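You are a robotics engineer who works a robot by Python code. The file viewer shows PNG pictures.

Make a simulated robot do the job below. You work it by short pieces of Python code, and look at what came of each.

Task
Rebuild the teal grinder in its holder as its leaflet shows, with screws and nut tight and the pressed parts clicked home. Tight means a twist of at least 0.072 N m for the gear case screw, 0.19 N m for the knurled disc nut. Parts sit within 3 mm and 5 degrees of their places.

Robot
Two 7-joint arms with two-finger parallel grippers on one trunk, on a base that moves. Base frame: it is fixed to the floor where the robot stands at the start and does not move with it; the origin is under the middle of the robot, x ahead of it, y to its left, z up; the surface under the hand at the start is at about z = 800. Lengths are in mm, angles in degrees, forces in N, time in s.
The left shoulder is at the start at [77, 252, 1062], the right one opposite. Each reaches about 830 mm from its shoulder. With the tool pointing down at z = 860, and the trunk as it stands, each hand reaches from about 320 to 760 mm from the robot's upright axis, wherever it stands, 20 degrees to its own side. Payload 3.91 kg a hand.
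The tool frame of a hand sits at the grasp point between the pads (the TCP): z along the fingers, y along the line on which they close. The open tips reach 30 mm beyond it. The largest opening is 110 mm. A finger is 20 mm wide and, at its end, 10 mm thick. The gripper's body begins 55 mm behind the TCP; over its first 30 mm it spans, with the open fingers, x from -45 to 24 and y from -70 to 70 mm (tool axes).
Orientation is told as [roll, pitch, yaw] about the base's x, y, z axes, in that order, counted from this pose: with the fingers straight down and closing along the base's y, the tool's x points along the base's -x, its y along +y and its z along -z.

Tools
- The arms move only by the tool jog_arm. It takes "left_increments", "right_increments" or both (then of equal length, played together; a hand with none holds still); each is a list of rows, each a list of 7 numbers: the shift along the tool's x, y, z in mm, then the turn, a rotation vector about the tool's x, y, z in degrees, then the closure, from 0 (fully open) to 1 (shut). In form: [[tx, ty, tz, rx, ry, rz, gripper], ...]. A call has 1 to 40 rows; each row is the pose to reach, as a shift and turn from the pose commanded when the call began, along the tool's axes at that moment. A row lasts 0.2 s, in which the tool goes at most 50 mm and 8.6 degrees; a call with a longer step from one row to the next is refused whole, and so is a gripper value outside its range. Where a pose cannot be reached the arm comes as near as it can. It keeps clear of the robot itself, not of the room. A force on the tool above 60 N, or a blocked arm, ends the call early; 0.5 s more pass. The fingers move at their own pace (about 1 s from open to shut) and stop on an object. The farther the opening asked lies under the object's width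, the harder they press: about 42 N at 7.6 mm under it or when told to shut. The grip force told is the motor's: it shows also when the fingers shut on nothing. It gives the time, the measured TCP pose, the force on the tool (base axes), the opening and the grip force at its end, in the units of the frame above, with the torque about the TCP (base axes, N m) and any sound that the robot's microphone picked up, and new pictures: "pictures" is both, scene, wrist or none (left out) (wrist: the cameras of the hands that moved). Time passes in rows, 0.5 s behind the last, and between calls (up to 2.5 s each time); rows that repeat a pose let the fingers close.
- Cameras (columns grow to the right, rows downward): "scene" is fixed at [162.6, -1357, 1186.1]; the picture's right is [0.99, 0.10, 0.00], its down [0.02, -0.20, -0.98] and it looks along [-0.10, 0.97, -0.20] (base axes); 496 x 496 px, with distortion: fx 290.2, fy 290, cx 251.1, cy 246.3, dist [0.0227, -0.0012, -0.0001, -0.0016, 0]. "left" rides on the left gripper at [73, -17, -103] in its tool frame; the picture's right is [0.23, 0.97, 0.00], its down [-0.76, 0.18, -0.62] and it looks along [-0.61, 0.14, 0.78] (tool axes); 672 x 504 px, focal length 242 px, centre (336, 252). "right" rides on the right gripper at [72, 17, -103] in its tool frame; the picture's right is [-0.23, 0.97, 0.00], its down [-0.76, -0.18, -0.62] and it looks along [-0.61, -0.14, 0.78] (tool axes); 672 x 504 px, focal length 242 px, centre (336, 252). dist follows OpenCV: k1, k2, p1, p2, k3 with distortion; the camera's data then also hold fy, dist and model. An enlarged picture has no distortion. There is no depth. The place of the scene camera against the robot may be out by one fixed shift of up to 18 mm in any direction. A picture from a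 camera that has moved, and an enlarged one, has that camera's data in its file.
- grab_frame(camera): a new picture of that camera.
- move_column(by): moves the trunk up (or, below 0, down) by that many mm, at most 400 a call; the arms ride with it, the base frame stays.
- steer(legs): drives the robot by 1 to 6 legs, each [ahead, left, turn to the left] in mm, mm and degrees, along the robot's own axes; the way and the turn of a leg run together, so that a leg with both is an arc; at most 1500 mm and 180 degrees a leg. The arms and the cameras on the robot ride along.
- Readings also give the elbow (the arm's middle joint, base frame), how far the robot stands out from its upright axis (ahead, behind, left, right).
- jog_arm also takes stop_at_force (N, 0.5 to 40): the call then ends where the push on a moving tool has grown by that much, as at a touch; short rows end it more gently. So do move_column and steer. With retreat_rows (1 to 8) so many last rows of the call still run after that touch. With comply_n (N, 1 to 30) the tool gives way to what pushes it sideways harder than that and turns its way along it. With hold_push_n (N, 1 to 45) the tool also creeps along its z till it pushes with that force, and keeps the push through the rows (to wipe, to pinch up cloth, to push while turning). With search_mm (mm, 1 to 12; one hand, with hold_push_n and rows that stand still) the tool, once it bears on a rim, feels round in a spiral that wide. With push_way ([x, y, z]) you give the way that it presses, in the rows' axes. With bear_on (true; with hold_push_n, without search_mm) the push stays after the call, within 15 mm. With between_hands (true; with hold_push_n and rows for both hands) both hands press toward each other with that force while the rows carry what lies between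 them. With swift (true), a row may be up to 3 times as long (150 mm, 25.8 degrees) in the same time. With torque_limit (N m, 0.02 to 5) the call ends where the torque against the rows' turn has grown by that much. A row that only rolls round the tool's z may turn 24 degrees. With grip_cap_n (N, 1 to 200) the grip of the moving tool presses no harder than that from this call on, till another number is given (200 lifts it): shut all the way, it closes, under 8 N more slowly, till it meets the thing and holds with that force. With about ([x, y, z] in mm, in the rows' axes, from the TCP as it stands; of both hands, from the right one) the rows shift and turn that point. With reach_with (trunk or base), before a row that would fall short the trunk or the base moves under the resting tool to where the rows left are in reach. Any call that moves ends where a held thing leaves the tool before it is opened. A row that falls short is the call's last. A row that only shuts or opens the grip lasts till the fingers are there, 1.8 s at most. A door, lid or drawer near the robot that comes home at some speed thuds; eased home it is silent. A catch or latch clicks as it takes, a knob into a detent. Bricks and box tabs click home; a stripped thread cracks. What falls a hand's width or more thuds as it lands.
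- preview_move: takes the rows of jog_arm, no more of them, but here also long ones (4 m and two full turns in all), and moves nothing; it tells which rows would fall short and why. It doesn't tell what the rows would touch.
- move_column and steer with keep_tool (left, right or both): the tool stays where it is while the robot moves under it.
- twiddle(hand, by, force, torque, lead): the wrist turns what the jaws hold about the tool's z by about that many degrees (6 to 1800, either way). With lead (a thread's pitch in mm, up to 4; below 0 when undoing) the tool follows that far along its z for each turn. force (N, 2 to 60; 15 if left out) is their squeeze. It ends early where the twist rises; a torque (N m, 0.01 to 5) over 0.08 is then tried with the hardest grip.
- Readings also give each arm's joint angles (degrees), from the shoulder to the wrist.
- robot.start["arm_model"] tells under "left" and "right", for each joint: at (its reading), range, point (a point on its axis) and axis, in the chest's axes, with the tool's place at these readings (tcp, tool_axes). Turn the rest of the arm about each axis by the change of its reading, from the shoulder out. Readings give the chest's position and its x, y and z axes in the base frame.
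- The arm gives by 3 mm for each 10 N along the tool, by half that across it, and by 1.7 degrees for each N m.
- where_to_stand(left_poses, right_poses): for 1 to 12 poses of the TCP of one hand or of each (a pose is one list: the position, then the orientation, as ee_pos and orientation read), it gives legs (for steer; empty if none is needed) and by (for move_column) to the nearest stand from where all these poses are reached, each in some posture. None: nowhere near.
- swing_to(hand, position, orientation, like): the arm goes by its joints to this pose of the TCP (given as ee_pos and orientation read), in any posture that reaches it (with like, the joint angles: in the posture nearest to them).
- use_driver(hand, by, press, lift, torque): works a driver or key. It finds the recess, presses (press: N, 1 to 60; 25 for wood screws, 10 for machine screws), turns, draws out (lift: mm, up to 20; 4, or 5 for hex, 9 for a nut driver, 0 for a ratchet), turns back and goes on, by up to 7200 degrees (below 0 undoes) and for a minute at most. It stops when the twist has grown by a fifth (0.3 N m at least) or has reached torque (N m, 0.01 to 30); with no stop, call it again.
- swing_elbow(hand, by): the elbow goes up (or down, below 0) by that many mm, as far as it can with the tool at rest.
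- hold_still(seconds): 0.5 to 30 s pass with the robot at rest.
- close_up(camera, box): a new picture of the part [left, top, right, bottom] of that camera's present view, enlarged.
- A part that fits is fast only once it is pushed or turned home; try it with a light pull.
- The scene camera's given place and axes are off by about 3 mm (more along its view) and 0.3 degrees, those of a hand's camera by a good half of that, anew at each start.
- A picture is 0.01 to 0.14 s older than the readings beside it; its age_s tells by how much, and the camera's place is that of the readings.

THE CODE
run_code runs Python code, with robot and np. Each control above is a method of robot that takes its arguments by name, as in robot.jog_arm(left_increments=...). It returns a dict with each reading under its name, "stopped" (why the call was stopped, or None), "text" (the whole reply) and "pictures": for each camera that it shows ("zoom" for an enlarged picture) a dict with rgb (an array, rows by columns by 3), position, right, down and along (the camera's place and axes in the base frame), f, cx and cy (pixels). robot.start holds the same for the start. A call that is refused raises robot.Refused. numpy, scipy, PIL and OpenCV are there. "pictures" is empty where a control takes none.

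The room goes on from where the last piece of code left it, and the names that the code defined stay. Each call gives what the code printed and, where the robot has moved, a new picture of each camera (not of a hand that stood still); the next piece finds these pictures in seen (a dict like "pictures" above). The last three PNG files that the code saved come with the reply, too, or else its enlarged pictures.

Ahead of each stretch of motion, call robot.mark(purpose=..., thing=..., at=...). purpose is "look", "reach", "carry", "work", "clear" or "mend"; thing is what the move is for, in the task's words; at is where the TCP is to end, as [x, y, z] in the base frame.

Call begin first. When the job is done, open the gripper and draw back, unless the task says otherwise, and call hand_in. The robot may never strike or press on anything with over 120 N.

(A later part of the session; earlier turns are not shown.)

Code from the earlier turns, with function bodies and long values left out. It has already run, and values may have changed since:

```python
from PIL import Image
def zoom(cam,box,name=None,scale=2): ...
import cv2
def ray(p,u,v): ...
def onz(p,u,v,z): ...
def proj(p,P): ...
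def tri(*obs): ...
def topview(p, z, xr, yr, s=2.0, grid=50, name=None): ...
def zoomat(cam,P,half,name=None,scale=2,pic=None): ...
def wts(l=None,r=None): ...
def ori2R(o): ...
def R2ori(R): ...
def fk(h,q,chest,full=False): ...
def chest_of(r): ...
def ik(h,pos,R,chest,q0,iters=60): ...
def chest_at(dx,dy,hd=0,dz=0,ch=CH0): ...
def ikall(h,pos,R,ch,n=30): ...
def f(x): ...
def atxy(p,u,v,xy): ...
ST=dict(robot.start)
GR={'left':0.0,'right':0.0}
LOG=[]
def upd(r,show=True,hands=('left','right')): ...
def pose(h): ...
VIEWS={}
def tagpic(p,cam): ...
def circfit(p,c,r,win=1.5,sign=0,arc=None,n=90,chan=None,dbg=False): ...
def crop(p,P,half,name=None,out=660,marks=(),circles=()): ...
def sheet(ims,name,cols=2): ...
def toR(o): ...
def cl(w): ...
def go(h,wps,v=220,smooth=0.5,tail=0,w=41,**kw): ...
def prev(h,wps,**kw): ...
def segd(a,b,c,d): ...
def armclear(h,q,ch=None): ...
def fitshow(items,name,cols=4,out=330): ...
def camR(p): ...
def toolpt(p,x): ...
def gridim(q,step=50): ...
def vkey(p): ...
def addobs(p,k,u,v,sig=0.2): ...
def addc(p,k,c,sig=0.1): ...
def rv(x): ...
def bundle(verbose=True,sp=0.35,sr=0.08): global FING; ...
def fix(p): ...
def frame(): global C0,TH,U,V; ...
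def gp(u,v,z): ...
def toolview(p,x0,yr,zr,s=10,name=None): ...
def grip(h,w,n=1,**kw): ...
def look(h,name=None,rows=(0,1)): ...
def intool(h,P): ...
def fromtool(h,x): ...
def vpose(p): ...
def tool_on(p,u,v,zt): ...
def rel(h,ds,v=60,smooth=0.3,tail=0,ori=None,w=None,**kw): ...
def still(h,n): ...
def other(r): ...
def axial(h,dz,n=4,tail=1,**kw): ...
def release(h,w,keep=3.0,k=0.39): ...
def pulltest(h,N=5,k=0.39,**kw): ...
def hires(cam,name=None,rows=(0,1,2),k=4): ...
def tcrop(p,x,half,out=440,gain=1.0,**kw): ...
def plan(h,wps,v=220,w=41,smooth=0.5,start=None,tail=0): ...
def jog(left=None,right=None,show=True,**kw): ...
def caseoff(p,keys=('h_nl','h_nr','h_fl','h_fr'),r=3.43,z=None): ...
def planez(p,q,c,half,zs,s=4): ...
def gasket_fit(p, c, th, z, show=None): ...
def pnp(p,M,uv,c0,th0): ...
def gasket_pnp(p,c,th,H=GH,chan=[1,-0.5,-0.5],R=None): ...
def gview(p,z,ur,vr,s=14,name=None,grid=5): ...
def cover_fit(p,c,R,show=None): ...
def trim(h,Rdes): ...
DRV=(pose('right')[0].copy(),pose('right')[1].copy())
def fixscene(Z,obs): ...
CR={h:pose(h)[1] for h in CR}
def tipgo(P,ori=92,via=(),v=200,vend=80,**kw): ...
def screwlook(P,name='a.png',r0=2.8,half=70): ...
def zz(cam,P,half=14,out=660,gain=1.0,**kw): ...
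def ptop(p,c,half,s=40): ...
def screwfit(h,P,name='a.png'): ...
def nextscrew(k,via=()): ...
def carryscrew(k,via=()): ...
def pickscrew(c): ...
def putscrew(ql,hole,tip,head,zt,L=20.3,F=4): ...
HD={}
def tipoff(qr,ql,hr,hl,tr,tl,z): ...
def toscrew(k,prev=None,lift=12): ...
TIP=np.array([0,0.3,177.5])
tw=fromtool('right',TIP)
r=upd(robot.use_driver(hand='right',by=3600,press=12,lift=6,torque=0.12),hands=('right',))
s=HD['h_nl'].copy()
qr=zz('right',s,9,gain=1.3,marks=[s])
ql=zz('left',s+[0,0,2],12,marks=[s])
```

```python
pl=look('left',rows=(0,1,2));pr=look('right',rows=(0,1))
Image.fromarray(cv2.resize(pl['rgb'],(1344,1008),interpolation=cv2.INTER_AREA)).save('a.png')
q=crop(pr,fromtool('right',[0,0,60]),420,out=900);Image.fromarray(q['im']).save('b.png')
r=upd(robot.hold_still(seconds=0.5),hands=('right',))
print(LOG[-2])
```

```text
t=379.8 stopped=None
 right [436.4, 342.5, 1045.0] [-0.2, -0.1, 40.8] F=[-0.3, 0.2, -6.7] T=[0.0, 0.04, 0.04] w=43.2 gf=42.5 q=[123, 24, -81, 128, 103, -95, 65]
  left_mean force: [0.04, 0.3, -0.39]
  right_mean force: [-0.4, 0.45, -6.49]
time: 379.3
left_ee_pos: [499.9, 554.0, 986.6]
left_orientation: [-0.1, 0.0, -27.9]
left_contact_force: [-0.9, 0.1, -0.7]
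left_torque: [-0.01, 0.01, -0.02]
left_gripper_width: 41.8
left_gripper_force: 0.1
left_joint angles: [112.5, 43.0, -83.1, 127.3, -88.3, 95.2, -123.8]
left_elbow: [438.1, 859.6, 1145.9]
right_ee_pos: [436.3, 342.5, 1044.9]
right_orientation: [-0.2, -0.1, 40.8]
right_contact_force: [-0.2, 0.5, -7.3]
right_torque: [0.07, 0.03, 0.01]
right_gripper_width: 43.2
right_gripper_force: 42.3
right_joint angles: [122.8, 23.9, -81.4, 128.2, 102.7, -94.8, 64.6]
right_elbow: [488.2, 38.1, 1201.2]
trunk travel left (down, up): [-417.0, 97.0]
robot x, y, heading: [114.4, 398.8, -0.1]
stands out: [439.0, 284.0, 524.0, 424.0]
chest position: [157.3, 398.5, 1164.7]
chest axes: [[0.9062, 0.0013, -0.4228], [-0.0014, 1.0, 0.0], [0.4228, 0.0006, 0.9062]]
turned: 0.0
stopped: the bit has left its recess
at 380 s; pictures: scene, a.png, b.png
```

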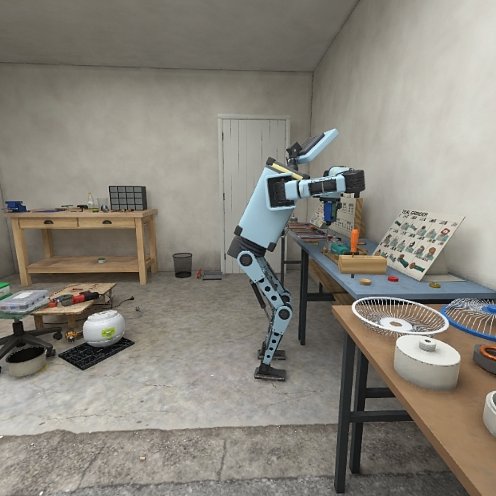

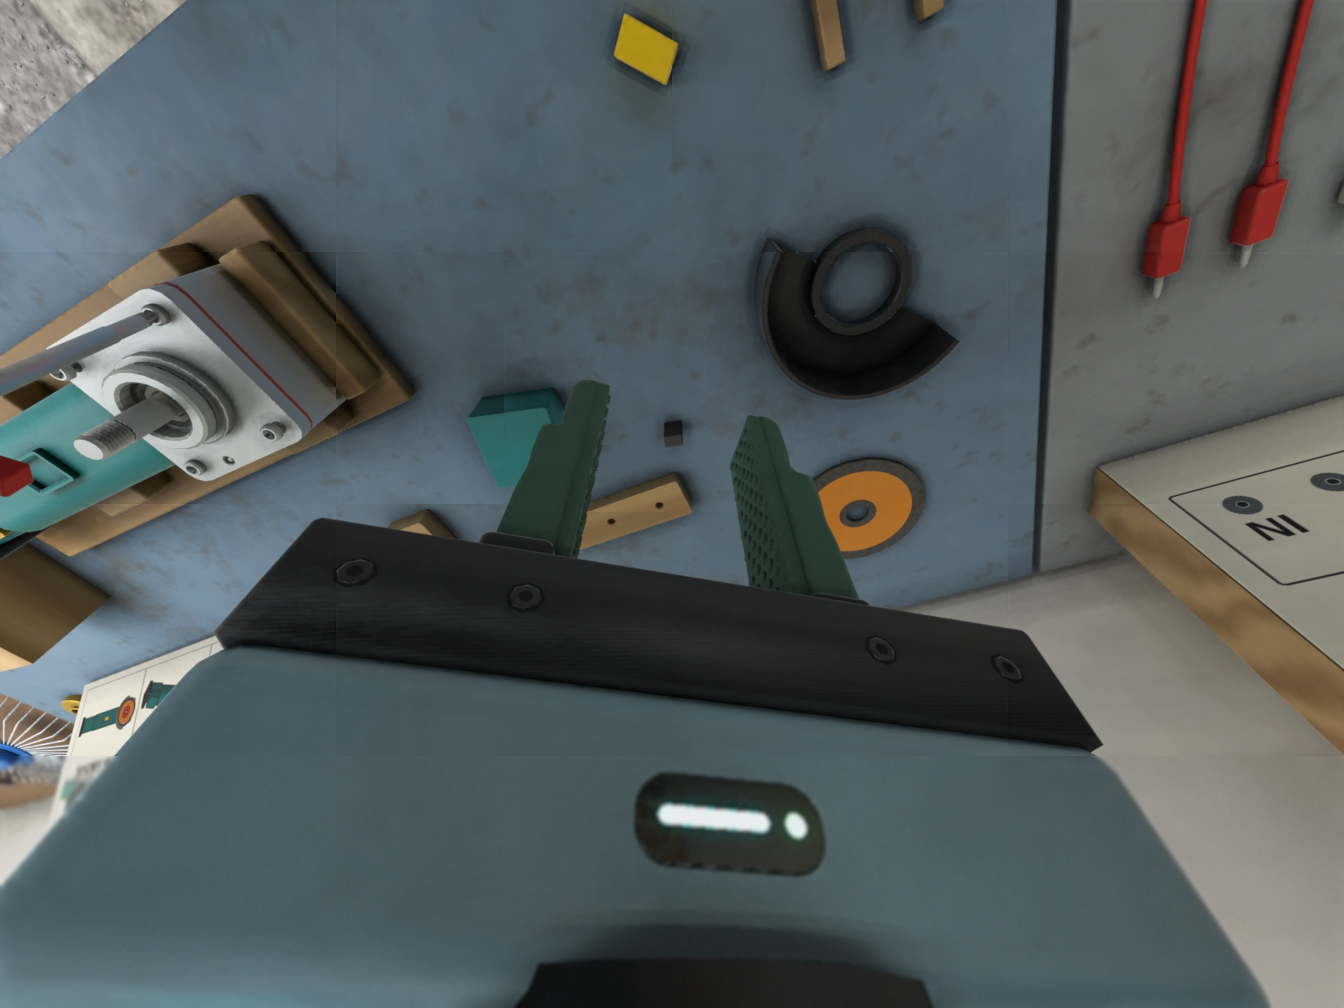

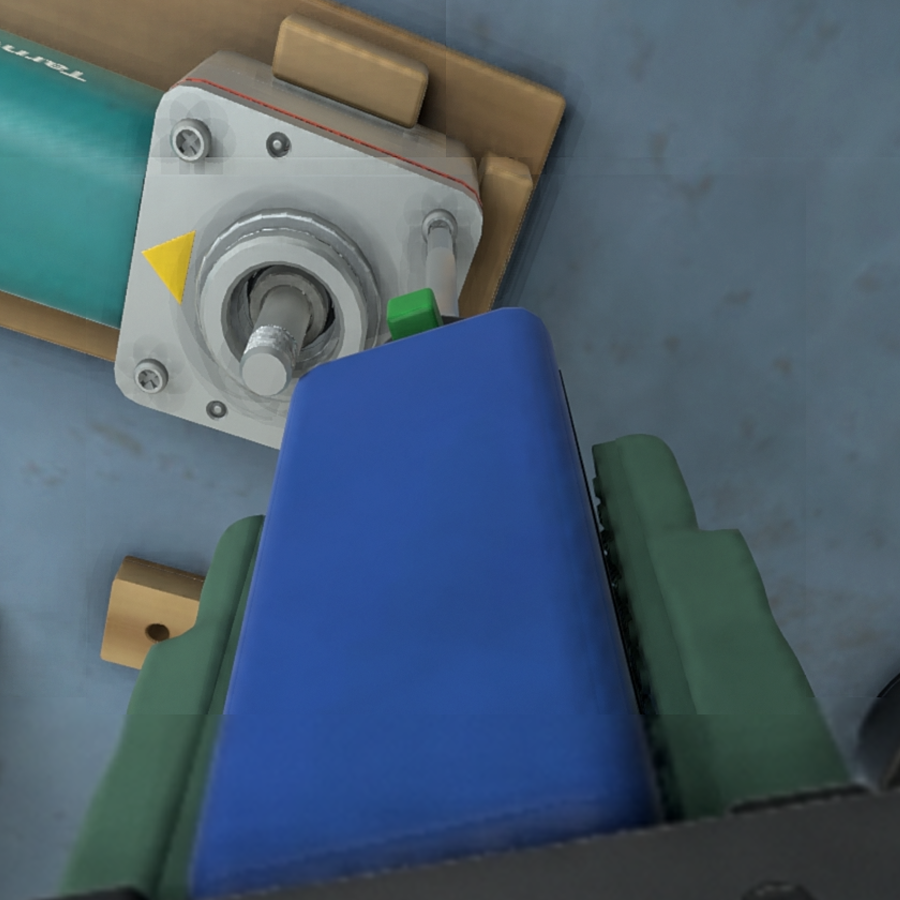

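```python
for t in LOG[-16:]:
    if t: print(' | '.join(l for l in t.split('\n') if l.startswith(('time','right_ee','right_ori','right_con','right_tor','right_gripper_w','stopped','turned','heard','right_mean'))))
print(tri((qr,372,328),(ql,355,331)))
print(list(VIEWS.keys())[-8:])
```

```text
time: 274.4 | right_ee_pos: [585.6, 119.9, 1095.4] | right_orientation: [0.0, -0.1, 40.1] | right_contact_force: [1.1, 0.1, -4.1] | right_torque: [0.02, 0.0, -0.02] | right_gripper_width: 41.8
time: 275.4 | right_ee_pos: [585.5, 119.9, 1095.4] | right_orientation: [0.0, -0.1, 40.1] | right_contact_force: [-0.1, -0.3, -3.4] | right_mean force: [0.1, 0.07, -3.3] | right_torque: [0.01, 0.0, -0.03] | right_gripper_width: 41.8
time: 278.5 | right_ee_pos: [585.6, 119.9, 1095.4] | right_orientation: [0.0, -0.1, 40.1] | right_contact_force: [0.3, 0.4, -3.0] | right_torque: [0.02, 0.04, -0.04] | right_gripper_width: 41.8
time: 280.7 | right_ee_pos: [585.6, 120.0, 1095.4] | right_orientation: [0.0, -0.1, 40.1] | right_contact_force: [1.0, 0.8, -2.7] | right_torque: [0.02, 0.03, 0.0] | right_gripper_width: 41.8
time: 281.3 | right_ee_pos: [585.6, 119.9, 1095.4] | right_orientation: [0.0, -0.1, 40.1] | right_contact_force: [-0.1, -0.2, -3.4] | right_mean force: [-0.05, 0.13, -3.54] | right_torque: [0.0, 0.0, 0.03] | right_gripper_width: 41.8
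time: 285.0 | right_ee_pos: [585.6, 119.8, 1095.4] | right_orientation: [0.0, -0.1, 40.1] | right_contact_force: [0.4, -0.9, -3.2] | right_torque: [0.0, -0.03, 0.02] | right_gripper_width: 41.8
time: 287.3 | right_ee_pos: [501.1, 284.6, 1065.3] | right_orientation: [0.0, -0.1, 40.1] | right_contact_force: [0.4, -0.4, -3.3] | right_torque: [0.0, -0.01, -0.01] | right_gripper_width: 41.8
time: 318.5 | right_ee_pos: [502.9, 283.8, 1048.6] | right_orientation: [0.2, -0.1, 40.2] | right_contact_force: [0.3, 0.2, -6.2] | right_torque: [0.03, 0.01, 0.09] | right_gripper_width: 41.8 | turned: 0.0 | stopped: the bit climbs out: the screw is home, or wants a harder push
time: 319.5 | right_ee_pos: [503.0, 283.8, 1048.8] | right_orientation: [0.2, -0.1, 40.2] | right_contact_force: [0.7, -0.2, -5.6] | right_mean force: [0.03, 0.24, -6.1] | right_torque: [0.01, -0.02, 0.02] | right_gripper_width: 41.8
time: 320.2 | right_ee_pos: [502.8, 284.0, 1048.5] | right_orientation: [0.1, -0.1, 40.2] | right_contact_force: [0.9, -0.7, 9.4] | right_torque: [-0.08, 0.06, 0.15] | right_gripper_width: 41.8
time: 320.9 | right_ee_pos: [502.8, 284.0, 1049.1] | right_orientation: [0.1, 0.1, 40.4] | right_contact_force: [-0.9, -1.6, 8.4] | right_mean force: [0.18, -0.4, 10.09] | right_torque: [-0.22, 0.24, 0.03] | right_gripper_width: 42.2
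time: 321.7 | right_ee_pos: [503.0, 283.8, 1046.7] | right_orientation: [0.1, -0.2, 40.3] | right_contact_force: [0.2, -0.3, 7.8] | right_mean force: [0.08, -0.18, 8.74] | right_torque: [0.14, 0.03, 0.06] | right_gripper_width: 42.2
time: 327.6 | right_ee_pos: [433.3, 334.7, 1062.5] | right_orientation: [0.1, -0.1, 40.3] | right_contact_force: [0.8, -0.7, -2.4] | right_torque: [0.02, -0.01, -0.01] | right_gripper_width: 42.2
time: 328.4 | right_ee_pos: [433.8, 337.4, 1062.7] | right_orientation: [0.1, 0.0, 40.2] | right_contact_force: [0.9, 0.5, -3.2] | right_torque: [-0.01, -0.03, 0.02] | right_gripper_width: 42.2
time: 379.3 | right_ee_pos: [436.3, 342.5, 1044.9] | right_orientation: [-0.2, -0.1, 40.8] | right_contact_force: [-0.2, 0.5, -7.3] | right_torque: [0.07, 0.03, 0.01] | right_gripper_width: 43.2 | turned: 0.0 | stopped: the bit has left its recess
time: 379.8 | right_ee_pos: [436.4, 342.5, 1045.0] | right_orientation: [-0.2, -0.1, 40.8] | right_contact_force: [-0.3, 0.2, -6.7] | right_mean force: [-0.4, 0.45, -6.49] | right_torque: [0.0, 0.04, 0.04] | right_gripper_width: 43.2
(array([431.81, 336.81, 876.3 ]), [0.64, 0.64])
['L28', 'R12', 'R13', 'R14', 'R15', 'L29', 'L31', 'R16']
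at 380 s; pictures: none, as the robot has not moved
```

```python
ims=[]
for k,z in(('h_nl',874.3),('h_fr',874.3),('h_fl',879.3),('h_nr',879.3)):
    s=HD[k].copy();s[2]=z
    q=zz('left',s,11,out=500,marks=[s,[s[0],s[1],870.2]],circles=[(s,3.0),([s[0],s[1],z-4],4.2)]);ims.append(q)
sheet(ims,'a.png')
print(onz(ql,355,331,874.3),onz(qr,372,328,874.3))
```

```text
[432.49526502 334.35064953 874.3       ] [431.63151397 337.12048681 874.3       ]
at 380 s; pictures: a.png
```

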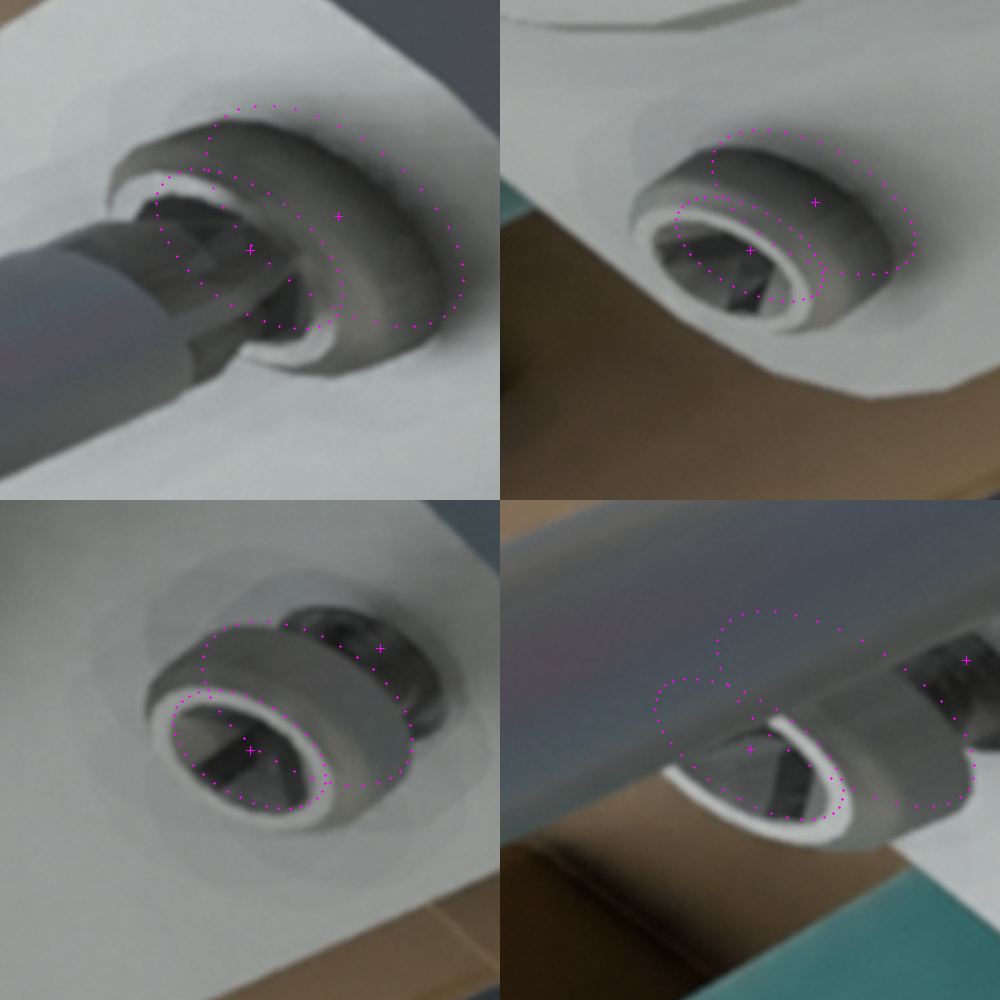

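```python
robot.mark(purpose='work',thing='gear case screw',at=[436.4,342.5,1044])
r=axial('right',6.0,n=3,tail=1,hands=None) if False else jog(right=[[0,0,d,0,0,0,GR['right']] for d in(2.0,4.5,6,6)],show=False)
r1=r
r2=jog(right=[[0,0,d,0,0,0,GR['right']] for d in(-4,-10,-16,-21,-24)],show=False)
for r in(r1,r2): print(r['time'],r['stopped'],r['right_ee_pos'],r['right_contact_force'],r['right_torque'],r['right_gripper_width']);other(r)
s=HD['h_nl'].copy();s[2]=874.5
qr=zz('right',s+[0,0,5],14,gain=1.3,marks=[s]);gridim(qr,110);ql=zz('left',s+[0,0,7],18,marks=[s]);gridim(ql,110);sheet([qr,ql],'a.png')
```

```text
380.7 None [436.1, 342.8, 1044.8] [1.1, 0.0, 10.1] [-0.13, 0.05, 0.24] 43.2
[]
382.3 None [434.9, 341.4, 1063.3] [0.6, -0.1, -2.6] [0.0, -0.02, 0.01] 43.2
[]
at 382 s; pictures: scene, right, a.png
```

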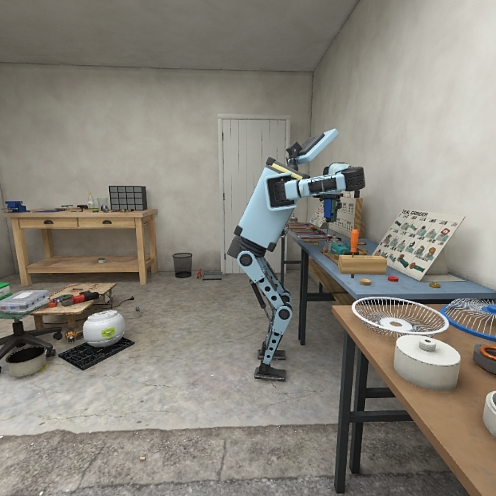

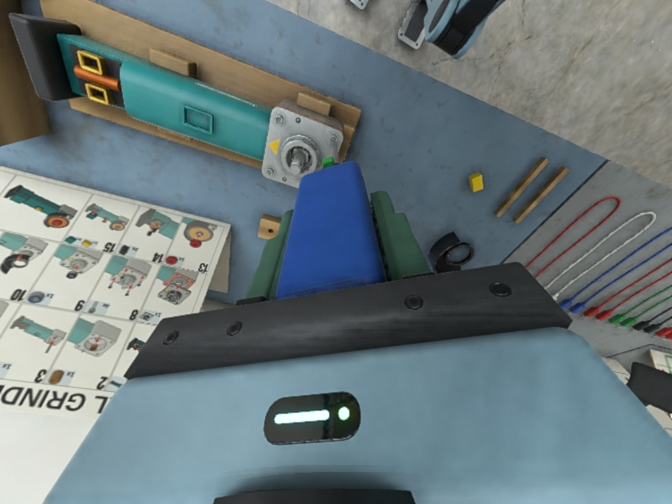

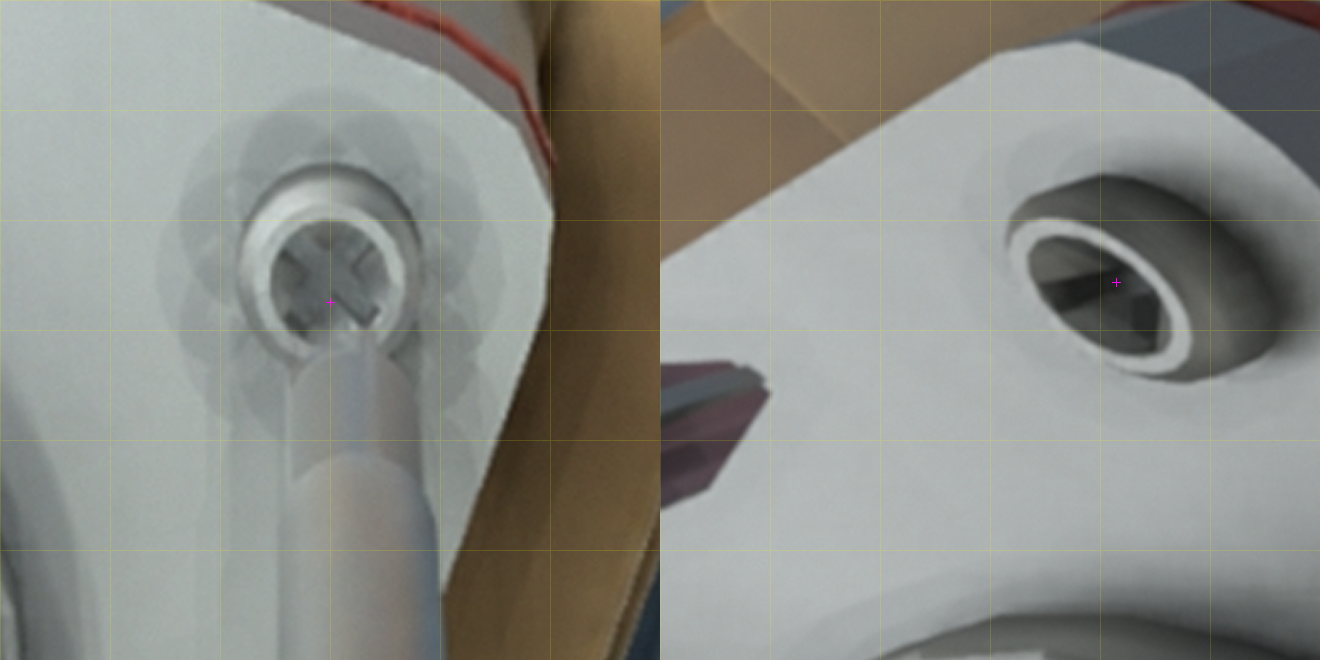

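```python
for tr in[(345,335),(345,345)]:
    Hr,T=tipoff(qr,ql,(330,283),(440,295),tr,(103,380),874.5)
print(pose('right'))
for k in HD: print(k,HD[k])
for k in('h_nr','h_fl'):
    s=HD[k];print(k,proj(seen['right'],s))
```

```text
head [431.46 335.62 874.5 ] tip [429.78 335.51 890.66] [0.25, 0.25] tip-head [-1.68 -0.11 16.16] tip in tool [  8.02  -0.83 172.63]
head [431.46 335.62 874.5 ] tip [429.94 335.7  890.88] [0.08, 0.08] tip-head [-1.52  0.08 16.38] tip in tool [  7.78  -0.79 172.41]
(array([ 434.9,  341.4, 1063.3]), array([[-7.58133181e-01, -6.52095101e-01,  2.46131719e-03],
       [-6.52097411e-01,  7.58135168e-01, -1.85069254e-04],
       [-1.74532837e-03, -1.74532571e-03, -9.99996954e-01]]))
h_fr [502.4  283.9  879.57]
h_nl [432.2  336.04 879.18]
h_nr [441.15 274.89 879.35]
h_fl [493.53 344.98 879.26]
h_nr [278.1484851  118.39712257]
h_fl [317.32790062 188.60570087]
at 382 s; pictures: none, as the robot has not moved
```

```python
TIP=np.array([7.6,-1.0,172.7]);dax=TIP-[0,0,10];dax/=np.linalg.norm(dax)
RD=toR(40.5)@rv(np.degrees(np.cross(dax,[0,0,1])));print(RD@dax)
def toscrew2(k,via=(),h=4.5,dxy=(0,0)):
    s=HD[k].copy();s[:2]+=dxy
    robot.mark(purpose='reach',thing='gear case screw',at=(s+[0,0,h]-RD@TIP).tolist())
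    tipgo(s+[0,0,h],ori=RD,via=list(via)+[s+[0,0,20]],vend=50,v=120,hands=None) if False else tipgo(s+[0,0,h],ori=RD,via=list(via)+[s+[0,0,20]],vend=50,v=120)
    tw=fromtool('right',TIP);print(tw);s=HD[k]
    qr=zz('right',s,9,gain=1.3,marks=[s,tw]);gridim(qr,110);ql=zz('left',s+[0,0,3],11,marks=[s,tw]);gridim(ql,110);sheet([qr,ql],'a.png');return qr,ql
qr,ql=toscrew2('h_nr',via=[[432,320,899]])
```

```text
[-1.16370607e-05 -1.29223863e-05 -1.00000000e+00]
t=384.1 stopped=None
 right [442.4, 274.5, 1055.6] [0.5, -2.4, 40.7] F=[0.3, -0.1, -2.7] T=[-0.02, 0.01, 0.02] w=43.2 gf=42.1 q=[121, 38, -77, 135, 104, -96, 57]
  right joints allow a turn about the tool's z of: [120.0, -230.0]
[441.79538626 274.64884315 882.73108351]
at 384 s; pictures: scene, right, a.png
```

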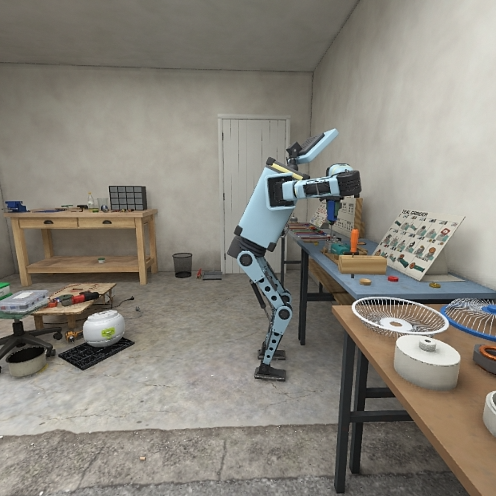

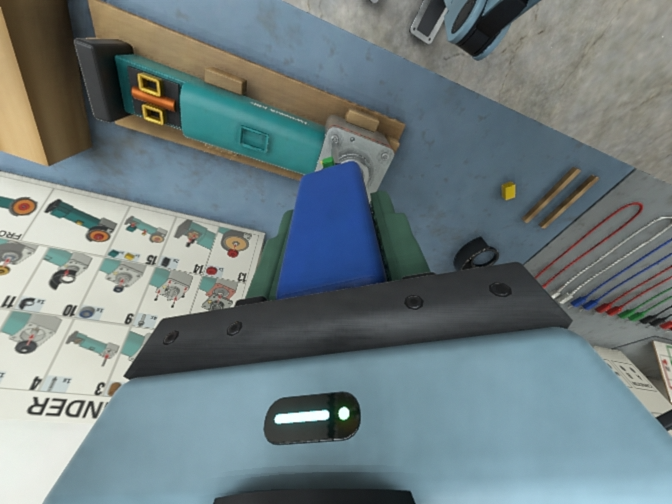

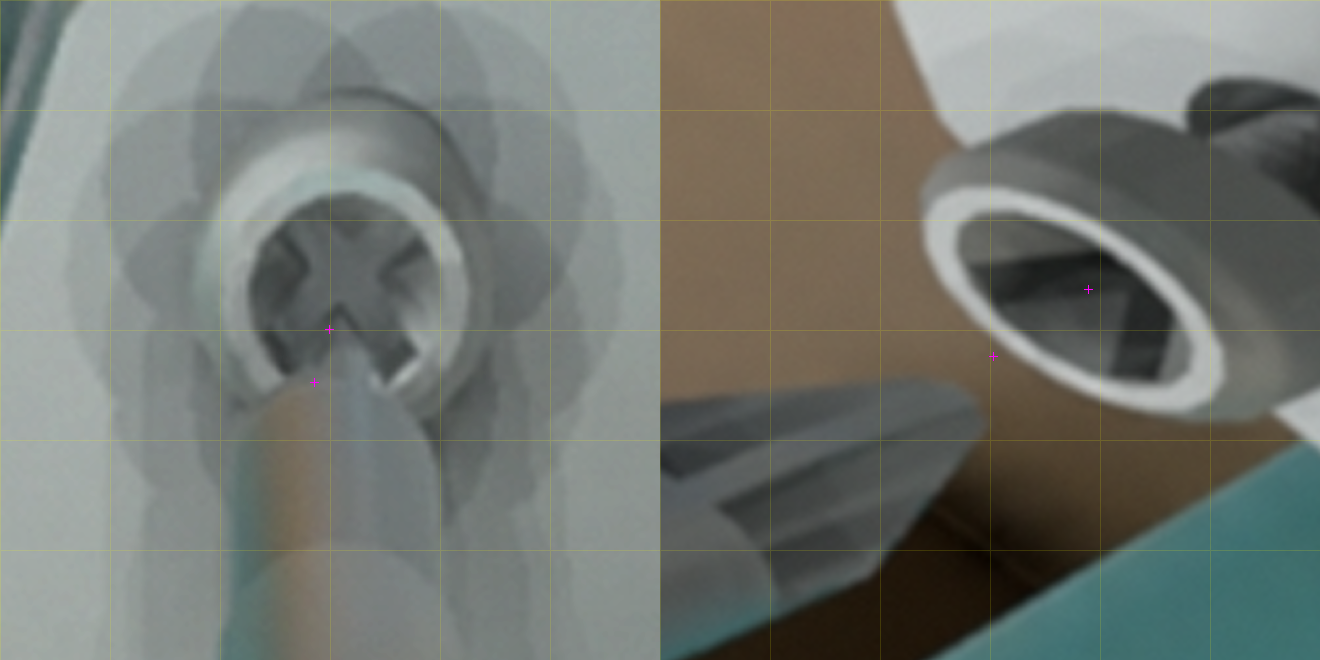

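```python
for tr in[(342,345),(342,360)]:
    Hr,T=tipoff(qr,ql,(347,292),(413,298),tr,(310,408),879.4)
```

```text
head [439.97 274.84 879.4 ] tip [440.89 274.7  883.82] [0.64, 0.64] tip-head [ 0.92 -0.14  4.42] tip in tool [  8.21  -0.36 171.59]
head [439.97 274.84 879.4 ] tip [441.05 274.87 883.99] [0.47, 0.47] tip-head [1.08 0.03 4.59] tip in tool [  7.97  -0.34 171.43]
at 384 s; pictures: none, as the robot has not moved
```

```python
def drive(dxy=(0,0),N=11,tmax=25):
    p0,R=pose('right');g=GR['right'];d=R.T@np.array([dxy[0],dxy[1],0.]);t0=ST['time']
    robot.mark(purpose='work',thing='gear case screw',at=(p0+[dxy[0],dxy[1],-12.5]).tolist())
    rows=[[*(d*f).round(3).tolist(),0,0,0,g] for f in(.6,1,1,1,1,1)]
    hist=[];why='time'
    while ST['time']-t0<tmax:
        r=jog(right=rows,show=False,hold_push_n=N,bear_on=True,push_way=dax.round(4).tolist());rows=still('right',2)
        z=p0[2]-r['right_ee_pos'][2];T=r['right_torque'];F=r['right_contact_force']
        print(r['time'],r['stopped'],r['right_ee_pos'],'sunk %.1f'%z,F,T,r['right_gripper_width'],[l for l in r['text'].split('\n') if l.startswith('heard')])
        hist.append((r['time'],z))
        if T[2]>0.11: why='twist';break
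        if r['stopped']: why='stopped';break
        old=[h for h in hist if h[0]<r['time']-3.0]
        if old and z-old[-1][1]<0.25: why='no progress';break
        if z>17: why='too deep';break
    print(why);return why
def liftoff(h=22):
    g=GR['right'];R=pose('right')[1];u=R.T@np.array([0,0,1.])
    r=jog(right=[[*(u*h*f).round(3).tolist(),0,0,0,g] for f in(.2,.5,.8,1)],show=False);print(r['time'],r['right_ee_pos'],r['right_contact_force']);other(r)
def seescrew(k):
    s=HD[k].copy();s[2]=874.5
    qr=zz('right',s+[0,0,5],14,gain=1.3,marks=[s]);gridim(qr,110);ql=zz('left',s+[0,0,7],18,marks=[s]);gridim(ql,110);sheet([qr,ql],'a.png');return qr,ql
why=drive((-0.8,0));liftoff()
qr,ql=seescrew('h_nr')
```

```text
385.4 None [440.5, 272.9, 1048.9] sunk 6.7 [-1.5, -0.6, 6.1] [-0.08, 0.12, 0.05] 43.2 []
386.3 None [439.6, 274.2, 1047.5] sunk 8.1 [-0.9, -1.2, 6.4] [-0.07, 0.1, 0.02] 43.2 []
387.3 None [440.0, 273.4, 1048.0] sunk 7.6 [1.0, -0.3, 7.0] [-0.09, 0.09, 0.0] 43.2 []
388.2 None [440.5, 274.8, 1046.0] sunk 9.6 [-0.1, -0.8, 6.3] [-0.07, 0.05, 0.02] 43.2 []
389.3 None [440.7, 273.3, 1046.2] sunk 9.4 [0.0, -1.0, 6.1] [-0.06, 0.01, 0.01] 43.2 []
390.2 None [440.1, 272.8, 1045.0] sunk 10.6 [0.0, 0.0, 5.9] [-0.07, 0.03, 0.0] 43.2 []
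391.2 None [440.1, 272.9, 1044.7] sunk 10.9 [0.0, -0.4, 8.4] [0.02, -0.12, -0.02] 43.2 []
392.2 None [439.4, 273.6, 1044.7] sunk 10.9 [-0.8, -1.3, 9.6] [-0.22, 0.04, 0.02] 43.2 []
393.2 None [439.7, 273.7, 1044.4] sunk 11.2 [0.6, -0.8, 5.1] [-0.41, 0.18, -0.01] 43.1 []
394.3 None [440.3, 274.5, 1044.0] sunk 11.6 [0.7, -0.1, 10.3] [0.0, -0.01, 0.03] 43.1 []
395.4 None [439.8, 273.8, 1041.8] sunk 13.8 [1.8, -0.7, 4.2] [-0.04, -0.28, 0.06] 43.0 []
396.5 None [440.1, 273.6, 1041.4] sunk 14.2 [1.8, 0.6, 8.0] [0.02, -0.23, 0.49] 43.0 []
twist
397.9 [439.9, 274.2, 1062.8] [-0.1, -0.2, -2.6]
[]
at 398 s; pictures: scene, right, a.png
```

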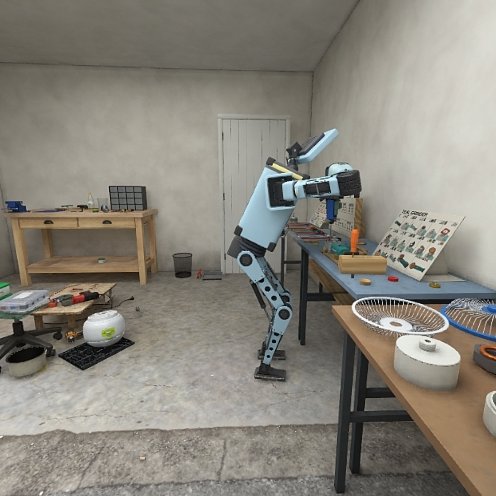

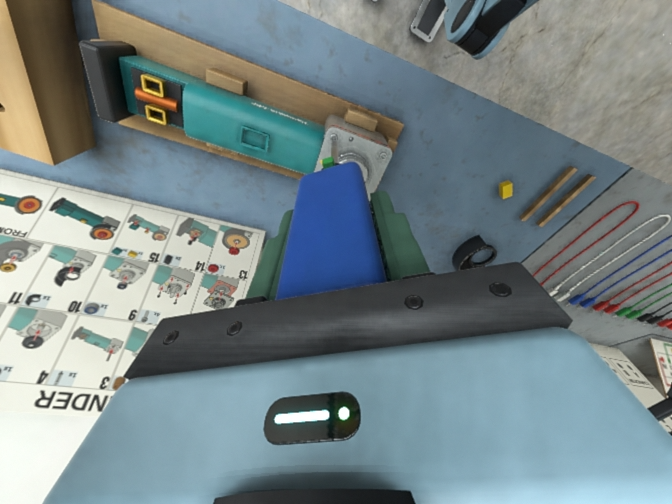

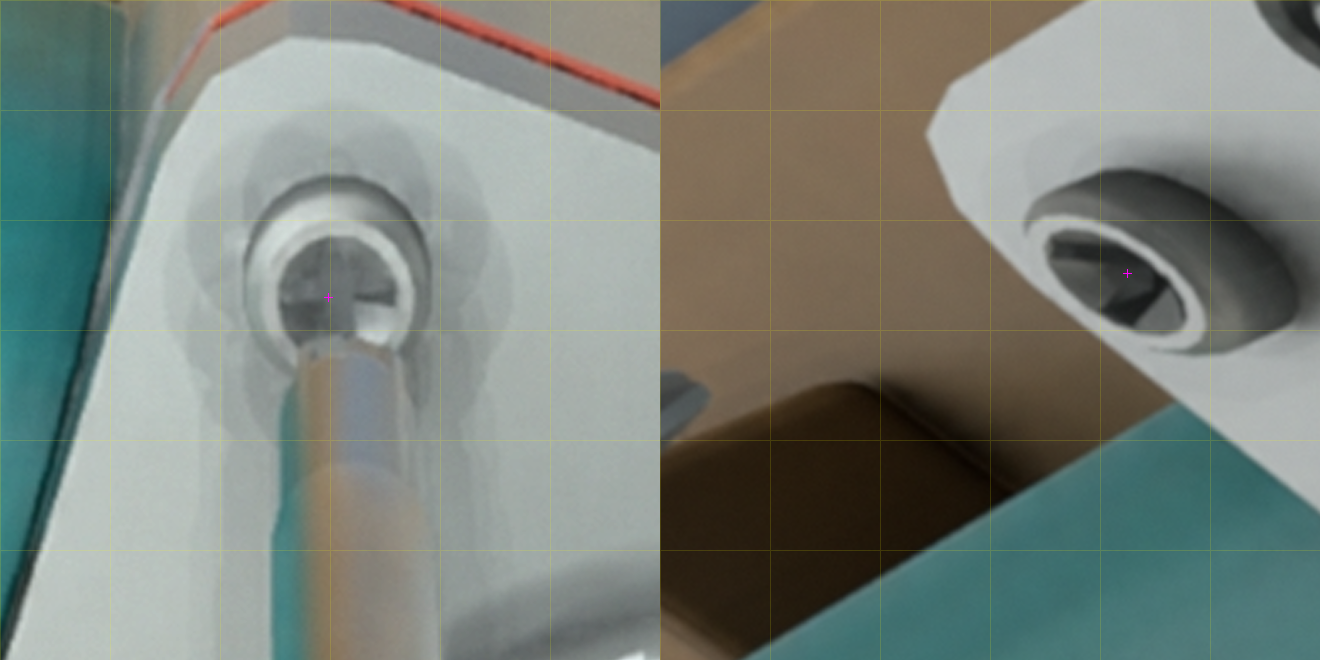

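```python
Hr,T=tipoff(qr,ql,(337,297),(455,283),(343,347),(42,400),874.5)
tn=intool('right',T);print(tn)
TIP=np.array([tn[0]-0.2,tn[1],tn[2]+0.3]);dax=TIP-[0,0,10];dax/=np.linalg.norm(dax)
RD=toR(40.5)@rv(np.degrees(np.cross(dax,[0,0,1])));print(TIP,RD@dax)
assert 5<TIP[0]<12 and 165<TIP[2]<174
qr,ql=toscrew2('h_fl',via=[[438,290,922],[452,322,934],[480,343,922]],dxy=(-0.4,0))
```

```text
head [440.95 275.23 874.5 ] tip [438.76 273.96 891.68] [0.34, 0.34] tip-head [-2.19 -1.27 17.18] tip in tool [  9.38  -0.63 170.87]
[  9.3787307   -0.63143266 170.86559719]
[  9.1787307   -0.63143266 171.16559719] [-2.20645158e-05 -2.16338543e-05 -1.00000000e+00]
t=400.2 stopped=None
 right [494.2, 345.9, 1053.0] [0.1, -3.2, 40.7] F=[-0.3, -0.8, -3.1] T=[0.04, 0.01, -0.03] w=42.5 gf=41.9 q=[121, 25, -80, 119, 98, -97, 55]
  right joints allow a turn about the tool's z of: [120.0, -220.0]
[494.71288483 345.90232129 881.58807973]
at 400 s; pictures: scene, right, a.png
```

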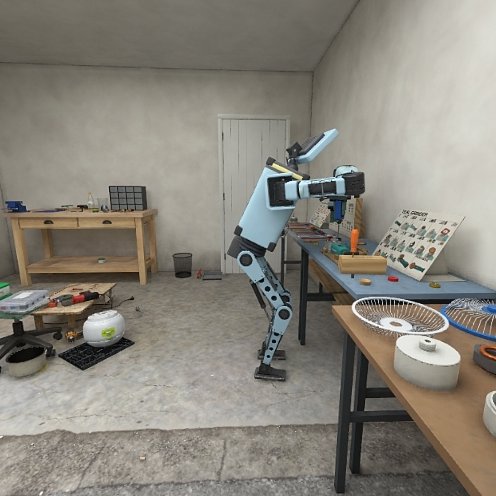

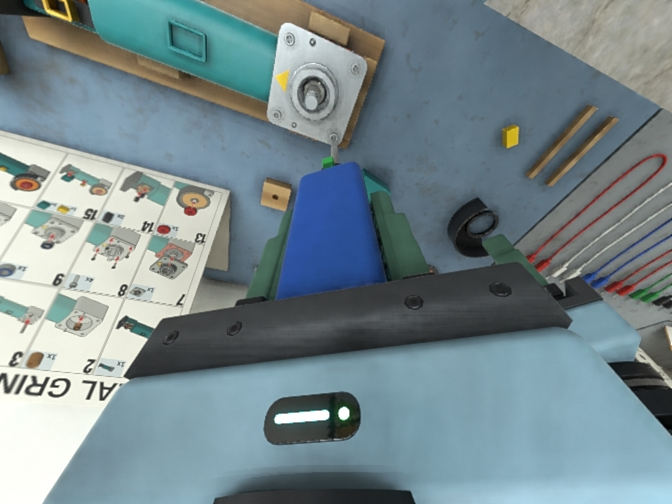

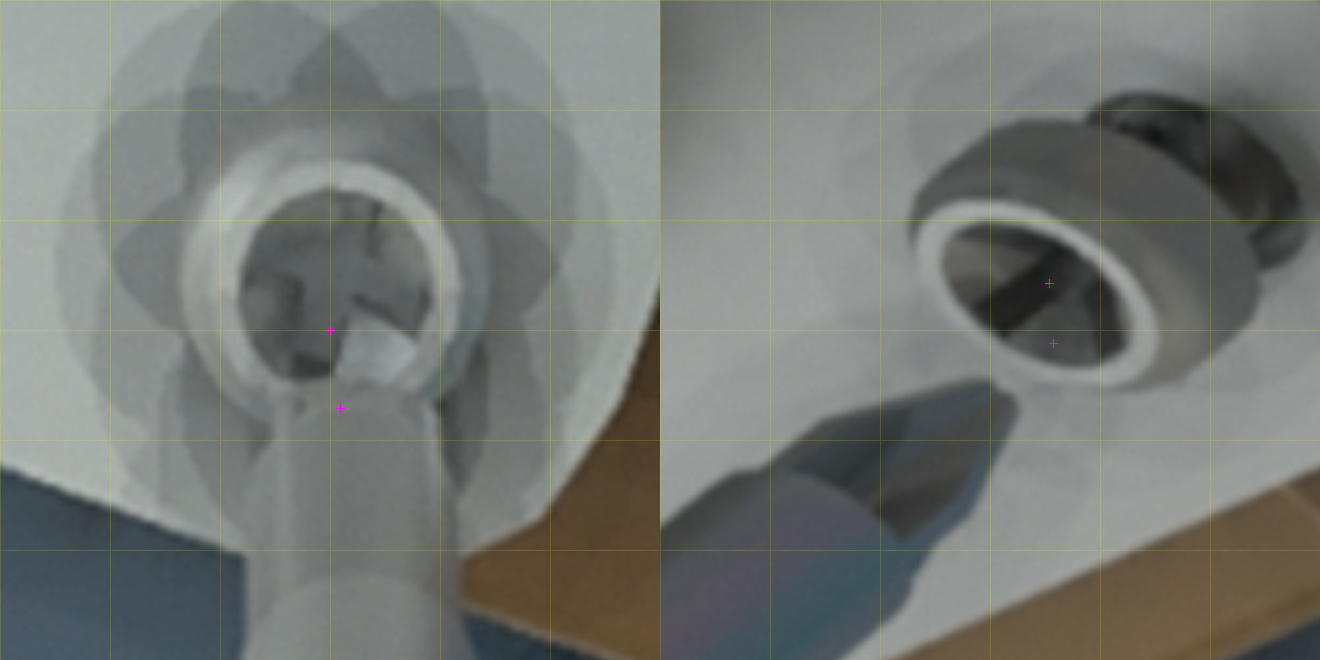

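```python
for tr in[(352,385),(352,400)]:
    Hr,T=tipoff(qr,ql,(336,290),(375,293),tr,(347,395),879.3)
```

```text
head [492.46 344.63 879.3 ] tip [493.72 345.61 883.71] [0.31, 0.31] tip-head [1.26 0.98 4.41] tip in tool [ 10.   -0.2 169. ]
head [492.46 344.63 879.3 ] tip [493.86 345.76 883.88] [0.13, 0.13] tip-head [1.4  1.13 4.58] tip in tool [  9.79  -0.18 168.84]
at 400 s; pictures: none, as the robot has not moved
```

```python
def drive(dxy=(0,0),N=11,tmax=20,zs=10.3):
    p0,R=pose('right');g=GR['right'];d=R.T@np.array([dxy[0],dxy[1],0.]);t0=ST['time']
    robot.mark(purpose='work',thing='gear case screw',at=(p0+[dxy[0],dxy[1],-11.5]).tolist())
    rows=[[*(d*f).round(3).tolist(),0,0,0,g] for f in[.7]+[1]*22]
    hist=[];why='time'
    while ST['time']-t0<tmax:
        r=jog(right=rows,show=False,hold_push_n=N,bear_on=True,push_way=dax.round(4).tolist());rows=still('right',1)
        z=p0[2]-r['right_ee_pos'][2];T=r['right_torque'];F=r['right_contact_force']
        print(r['time'],r['stopped'],r['right_ee_pos'],'sunk %.1f'%z,F,T,r['right_gripper_width'],[l for l in r['text'].split('\n') if l.startswith('heard')])
        hist.append((r['time'],z))
        if T[2]>0.11: why='twist';break
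        if r['stopped']: why='stopped';break
        old=[h for h in hist if h[0]<r['time']-2.2]
        if old and (z-old[-1][1]<0.4 or old[-1][1]>zs): why='no progress';break
        if z>15: why='too deep';break
    print(why);return why
why=drive((-1.1,-0.9));liftoff()
qr,ql=seescrew('h_fl')
```

```text
405.1 None [491.7, 346.5, 1043.7] sunk 9.3 [-0.7, -0.3, 5.6] [-0.02, 0.02, -0.02] 42.5 []
405.9 None [493.1, 345.7, 1043.4] sunk 9.6 [-0.9, 0.1, 8.5] [-0.03, 0.05, 0.0] 42.5 []
406.6 None [492.9, 343.6, 1041.5] sunk 11.5 [0.5, -0.2, 6.1] [-0.02, 0.03, 0.1] 42.5 []
407.4 None [492.8, 343.7, 1041.3] sunk 11.7 [0.1, 0.0, 7.1] [0.02, -0.01, 0.19] 42.5 []
twist
408.9 [494.3, 344.4, 1059.0] [0.4, 0.1, -3.3]
[]
at 409 s; pictures: scene, right, a.png
```

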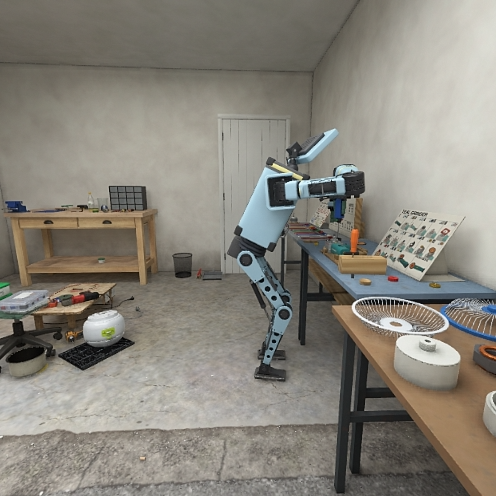

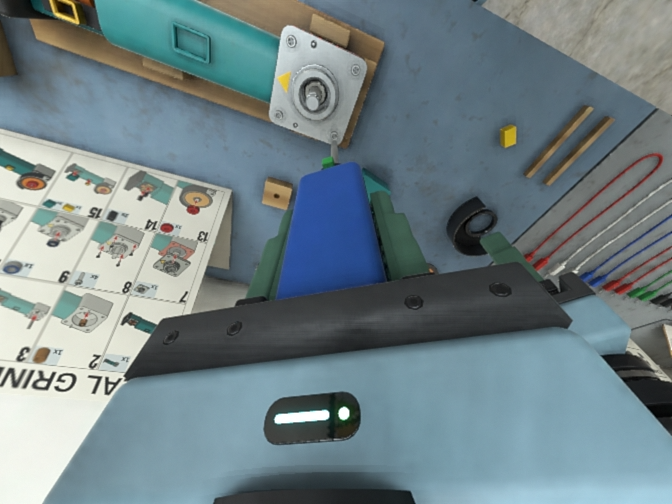

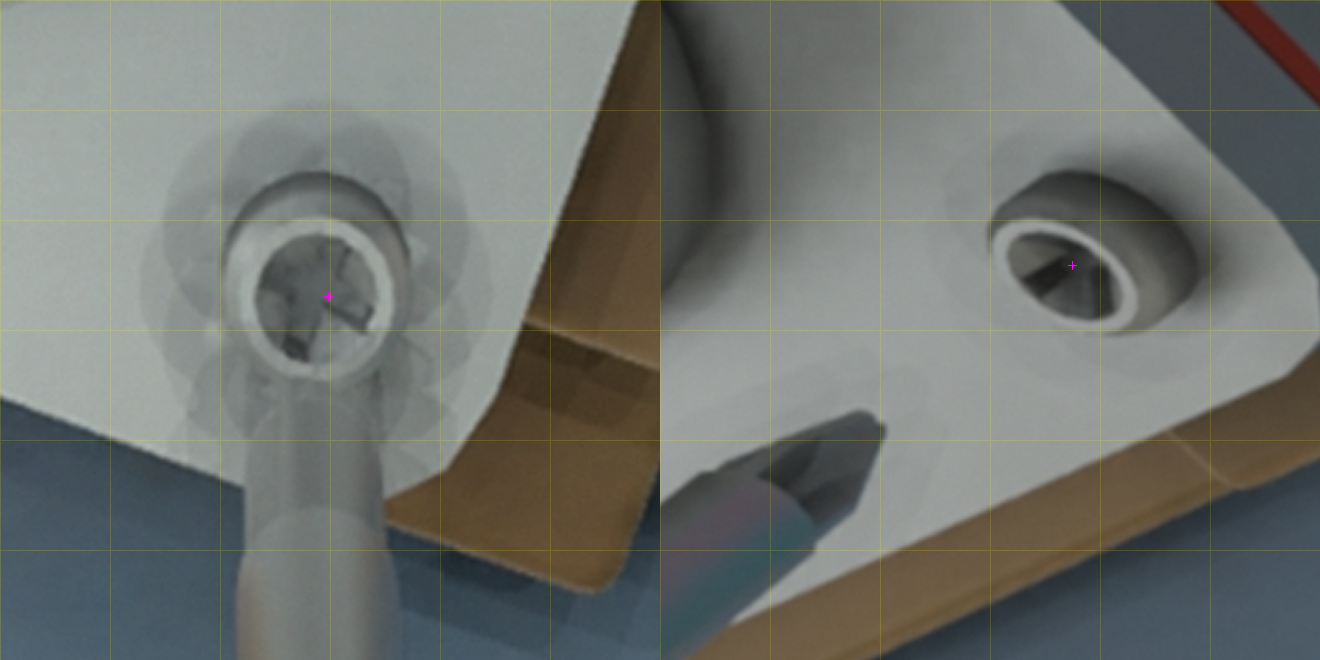

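```python
print(ST['chest position'],ST['chest axes'],ST['robot x, y, heading'],DRV)
Hr,T=tipoff(qr,ql,(316,298),(404,276),(314,392),(213,420),874.5)
```

```text
[158.5, 397.1, 1162.9] [[0.9063, 0.0013, -0.4227], [-0.0014, 1.0, 0.0], [0.4227, 0.0006, 0.9063]] [114.4, 398.8, -0.1] (array([571.6, -45.8, 982.4]), array([[ 3.48960948e-02, -9.99390827e-01,  4.87273067e-04],
       [-9.99293410e-01, -3.48994967e-02, -1.39536750e-02],
       [ 1.39621803e-02, -8.67361738e-19, -9.99902524e-01]]))
head [493.86 344.48 874.5 ] tip [493.69 344.08 889.6 ] [0.08, 0.08] tip-head [-0.17 -0.4  15.1 ] tip in tool [ 1.013e+01 -1.400e-01  1.691e+02]
at 409 s; pictures: none, as the robot has not moved
```

```python
ch0=chest_of(ST);b0=np.array(ST['robot x, y, heading'][:2])
def chest_at(bx,by,dz=0): return (ch0[0]+[bx-b0[0],by-b0[1],dz],ch0[1])
qL=np.array(ST['left_joint angles']);qR=np.array(ST['right_joint angles'])
def reach(h,P,yaws,ch):
    out=[]
    for y in yaws:
        q,e,m,el=ik(h,np.array(P,float),toR(y),ch,qL if h=='left' else qR)
        out.append('%d:%s'%(y,('ok%d'%m if e<1.5 else 'X%d'%e)))
    return ' '.join(out)
for st in[(117,198,0),(150,185,0),(150,185,-60),(135,190,-90)]:
    ch=chest_at(*st);print('---',st)
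    for h,n,P,ys in[('left','bearing',(808.5,342,832),(-30,0,45,90)),('left','caseL',(467,310,900),(-30,0,45,90,135)),('left','caseLhi',(467,310,965),(-30,0,45,90,135)),('left','guard',(520,655,832),(-30,0,45,90,135,180)),('left','disc',(693,652,831),(0,45,90)),('left','switch',(402,575,832),(-20,0,45,90)),('left','pocket',(483,196,900),(8,98)),('left','deck',(499,90,880),(8,98)),
        ('right','flange',(761.5,-212,832),(-45,0,45,90)),('right','caseR',(467,310,930),(-45,0,45,90,135)),('right','brushR',(470,-141,835),(0,90)),('right','drv',(572,-47,1075),(40,92))]:
        print(' ',n,reach(h,P,ys,ch))
```

```text
--- (117, 198, 0)
  bearing -30:X84 0:X13 45:X13 90:X12
  caseL -30:ok14 0:ok14 45:ok14 90:ok14 135:ok14
  caseLhi -30:ok12 0:ok12 45:ok12 90:ok12 135:ok12
  guard -30:X25 0:ok21 45:ok34 90:ok34 135:ok34 180:X474
  disc 0:ok6 45:ok38 90:ok38
  switch -20:ok6 0:ok6 45:ok6 90:ok6
  pocket 8:ok30 98:ok30
  deck 8:ok18 98:ok18
  flange -45:ok33 0:ok33 45:ok33 90:ok33
  caseR -45:ok17 0:ok17 45:ok17 90:ok17 135:ok17
  brushR 0:ok14 90:ok14
  drv 40:ok17 92:ok17
--- (150, 185, 0)
  bearing -30:X19 0:ok23 45:ok34 90:ok34
  caseL -30:ok7 0:ok7 45:ok6 90:ok6 135:ok6
  caseLhi -30:ok5 0:ok5 45:ok5 90:ok5 135:ok5
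  guard -30:X28 0:ok20 45:ok30 90:ok30 135:ok30 180:X478
  disc 0:ok8 45:ok38 90:ok38
  switch -20:ok2 0:ok2 45:ok2 90:ok2
  pocket 8:ok22 98:ok22
  deck 8:ok20 98:ok20
  flange -45:ok34 0:ok34 45:ok34 90:ok34
  caseR -45:ok14 0:ok14 45:ok14 90:ok14 135:ok14
  brushR 0:ok8 90:ok8
  drv 40:ok17 92:ok17
--- (150, 185, -60)
  bearing -30:X10 0:ok26 45:ok32 90:ok32
  caseL -30:ok5 0:ok5 45:ok5 90:ok5 135:ok5
  caseLhi -30:ok6 0:ok6 45:ok6 90:ok6 135:ok6
  guard -30:X30 0:ok19 45:ok26 90:ok26 135:ok26 180:X481
  disc 0:ok9 45:ok32 90:ok32
  switch -20:X17 0:X17 45:X17 90:X17
  pocket 8:ok21 98:ok21
  deck 8:ok20 98:ok20
  flange -45:ok29 0:ok29 45:ok29 90:ok29
  caseR -45:ok14 0:ok14 45:ok14 90:ok14 135:ok14
  brushR 0:ok3 90:ok3
  drv 40:ok12 92:ok12
--- (135, 190, -90)
  bearing -30:X22 0:ok22 45:ok29 90:ok29
  caseL -30:ok8 0:ok8 45:ok8 90:ok8 135:ok8
  caseLhi -30:ok11 0:ok11 45:ok11 90:ok11 135:ok11
  guard -30:X29 0:ok20 45:ok27 90:ok27 135:ok27 180:X480
  disc 0:ok8 45:ok29 90:ok29
  switch -20:X12 0:X12 45:X12 90:X12
  pocket 8:ok24 98:ok24
  deck 8:ok20 98:ok20
  flange -45:ok27 0:ok27 45:ok27 90:ok27
  caseR -45:ok16 0:ok16 45:ok16 90:ok16 135:ok16
  brushR 0:ok5 90:ok5
  drv 40:ok9 92:ok9
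at 409 s; pictures: none, as the robot has not moved
```

```python
z=robot.close_up(camera='right',box=[0,130,240,310])['pictures']['zoom']['rgb']
a=robot.close_up(camera='right',box=[0,140,120,230])['pictures']['zoom']['rgb'];b=robot.close_up(camera='right',box=[115,165,235,255])['pictures']['zoom']['rgb']
c=robot.close_up(camera='right',box=[0,195,120,285])['pictures']['zoom']['rgb'];d=robot.close_up(camera='right',box=[100,215,220,305])['pictures']['zoom']['rgb']
sheet([x[::-1,::-1] for x in(b,a,d,c)],'a.png')
pl=look('left','L32',rows=(0,1,2))
g=crop(pl,[520,655,810],270,out=800);g['im']=np.clip(255*(g['im']/255.)**0.55,0,255).astype(np.uint8);gridim(g,100)
dsc=crop(pl,[693,652,800],170,out=800);gridim(dsc,100)
sheet([g,dsc],'b.png')
import os;print([f for f in os.listdir('.') if f.endswith('png')])
```

```text
['a.png', 'c.png', 'b.png']
at 409 s; pictures: a.png, b.png
```

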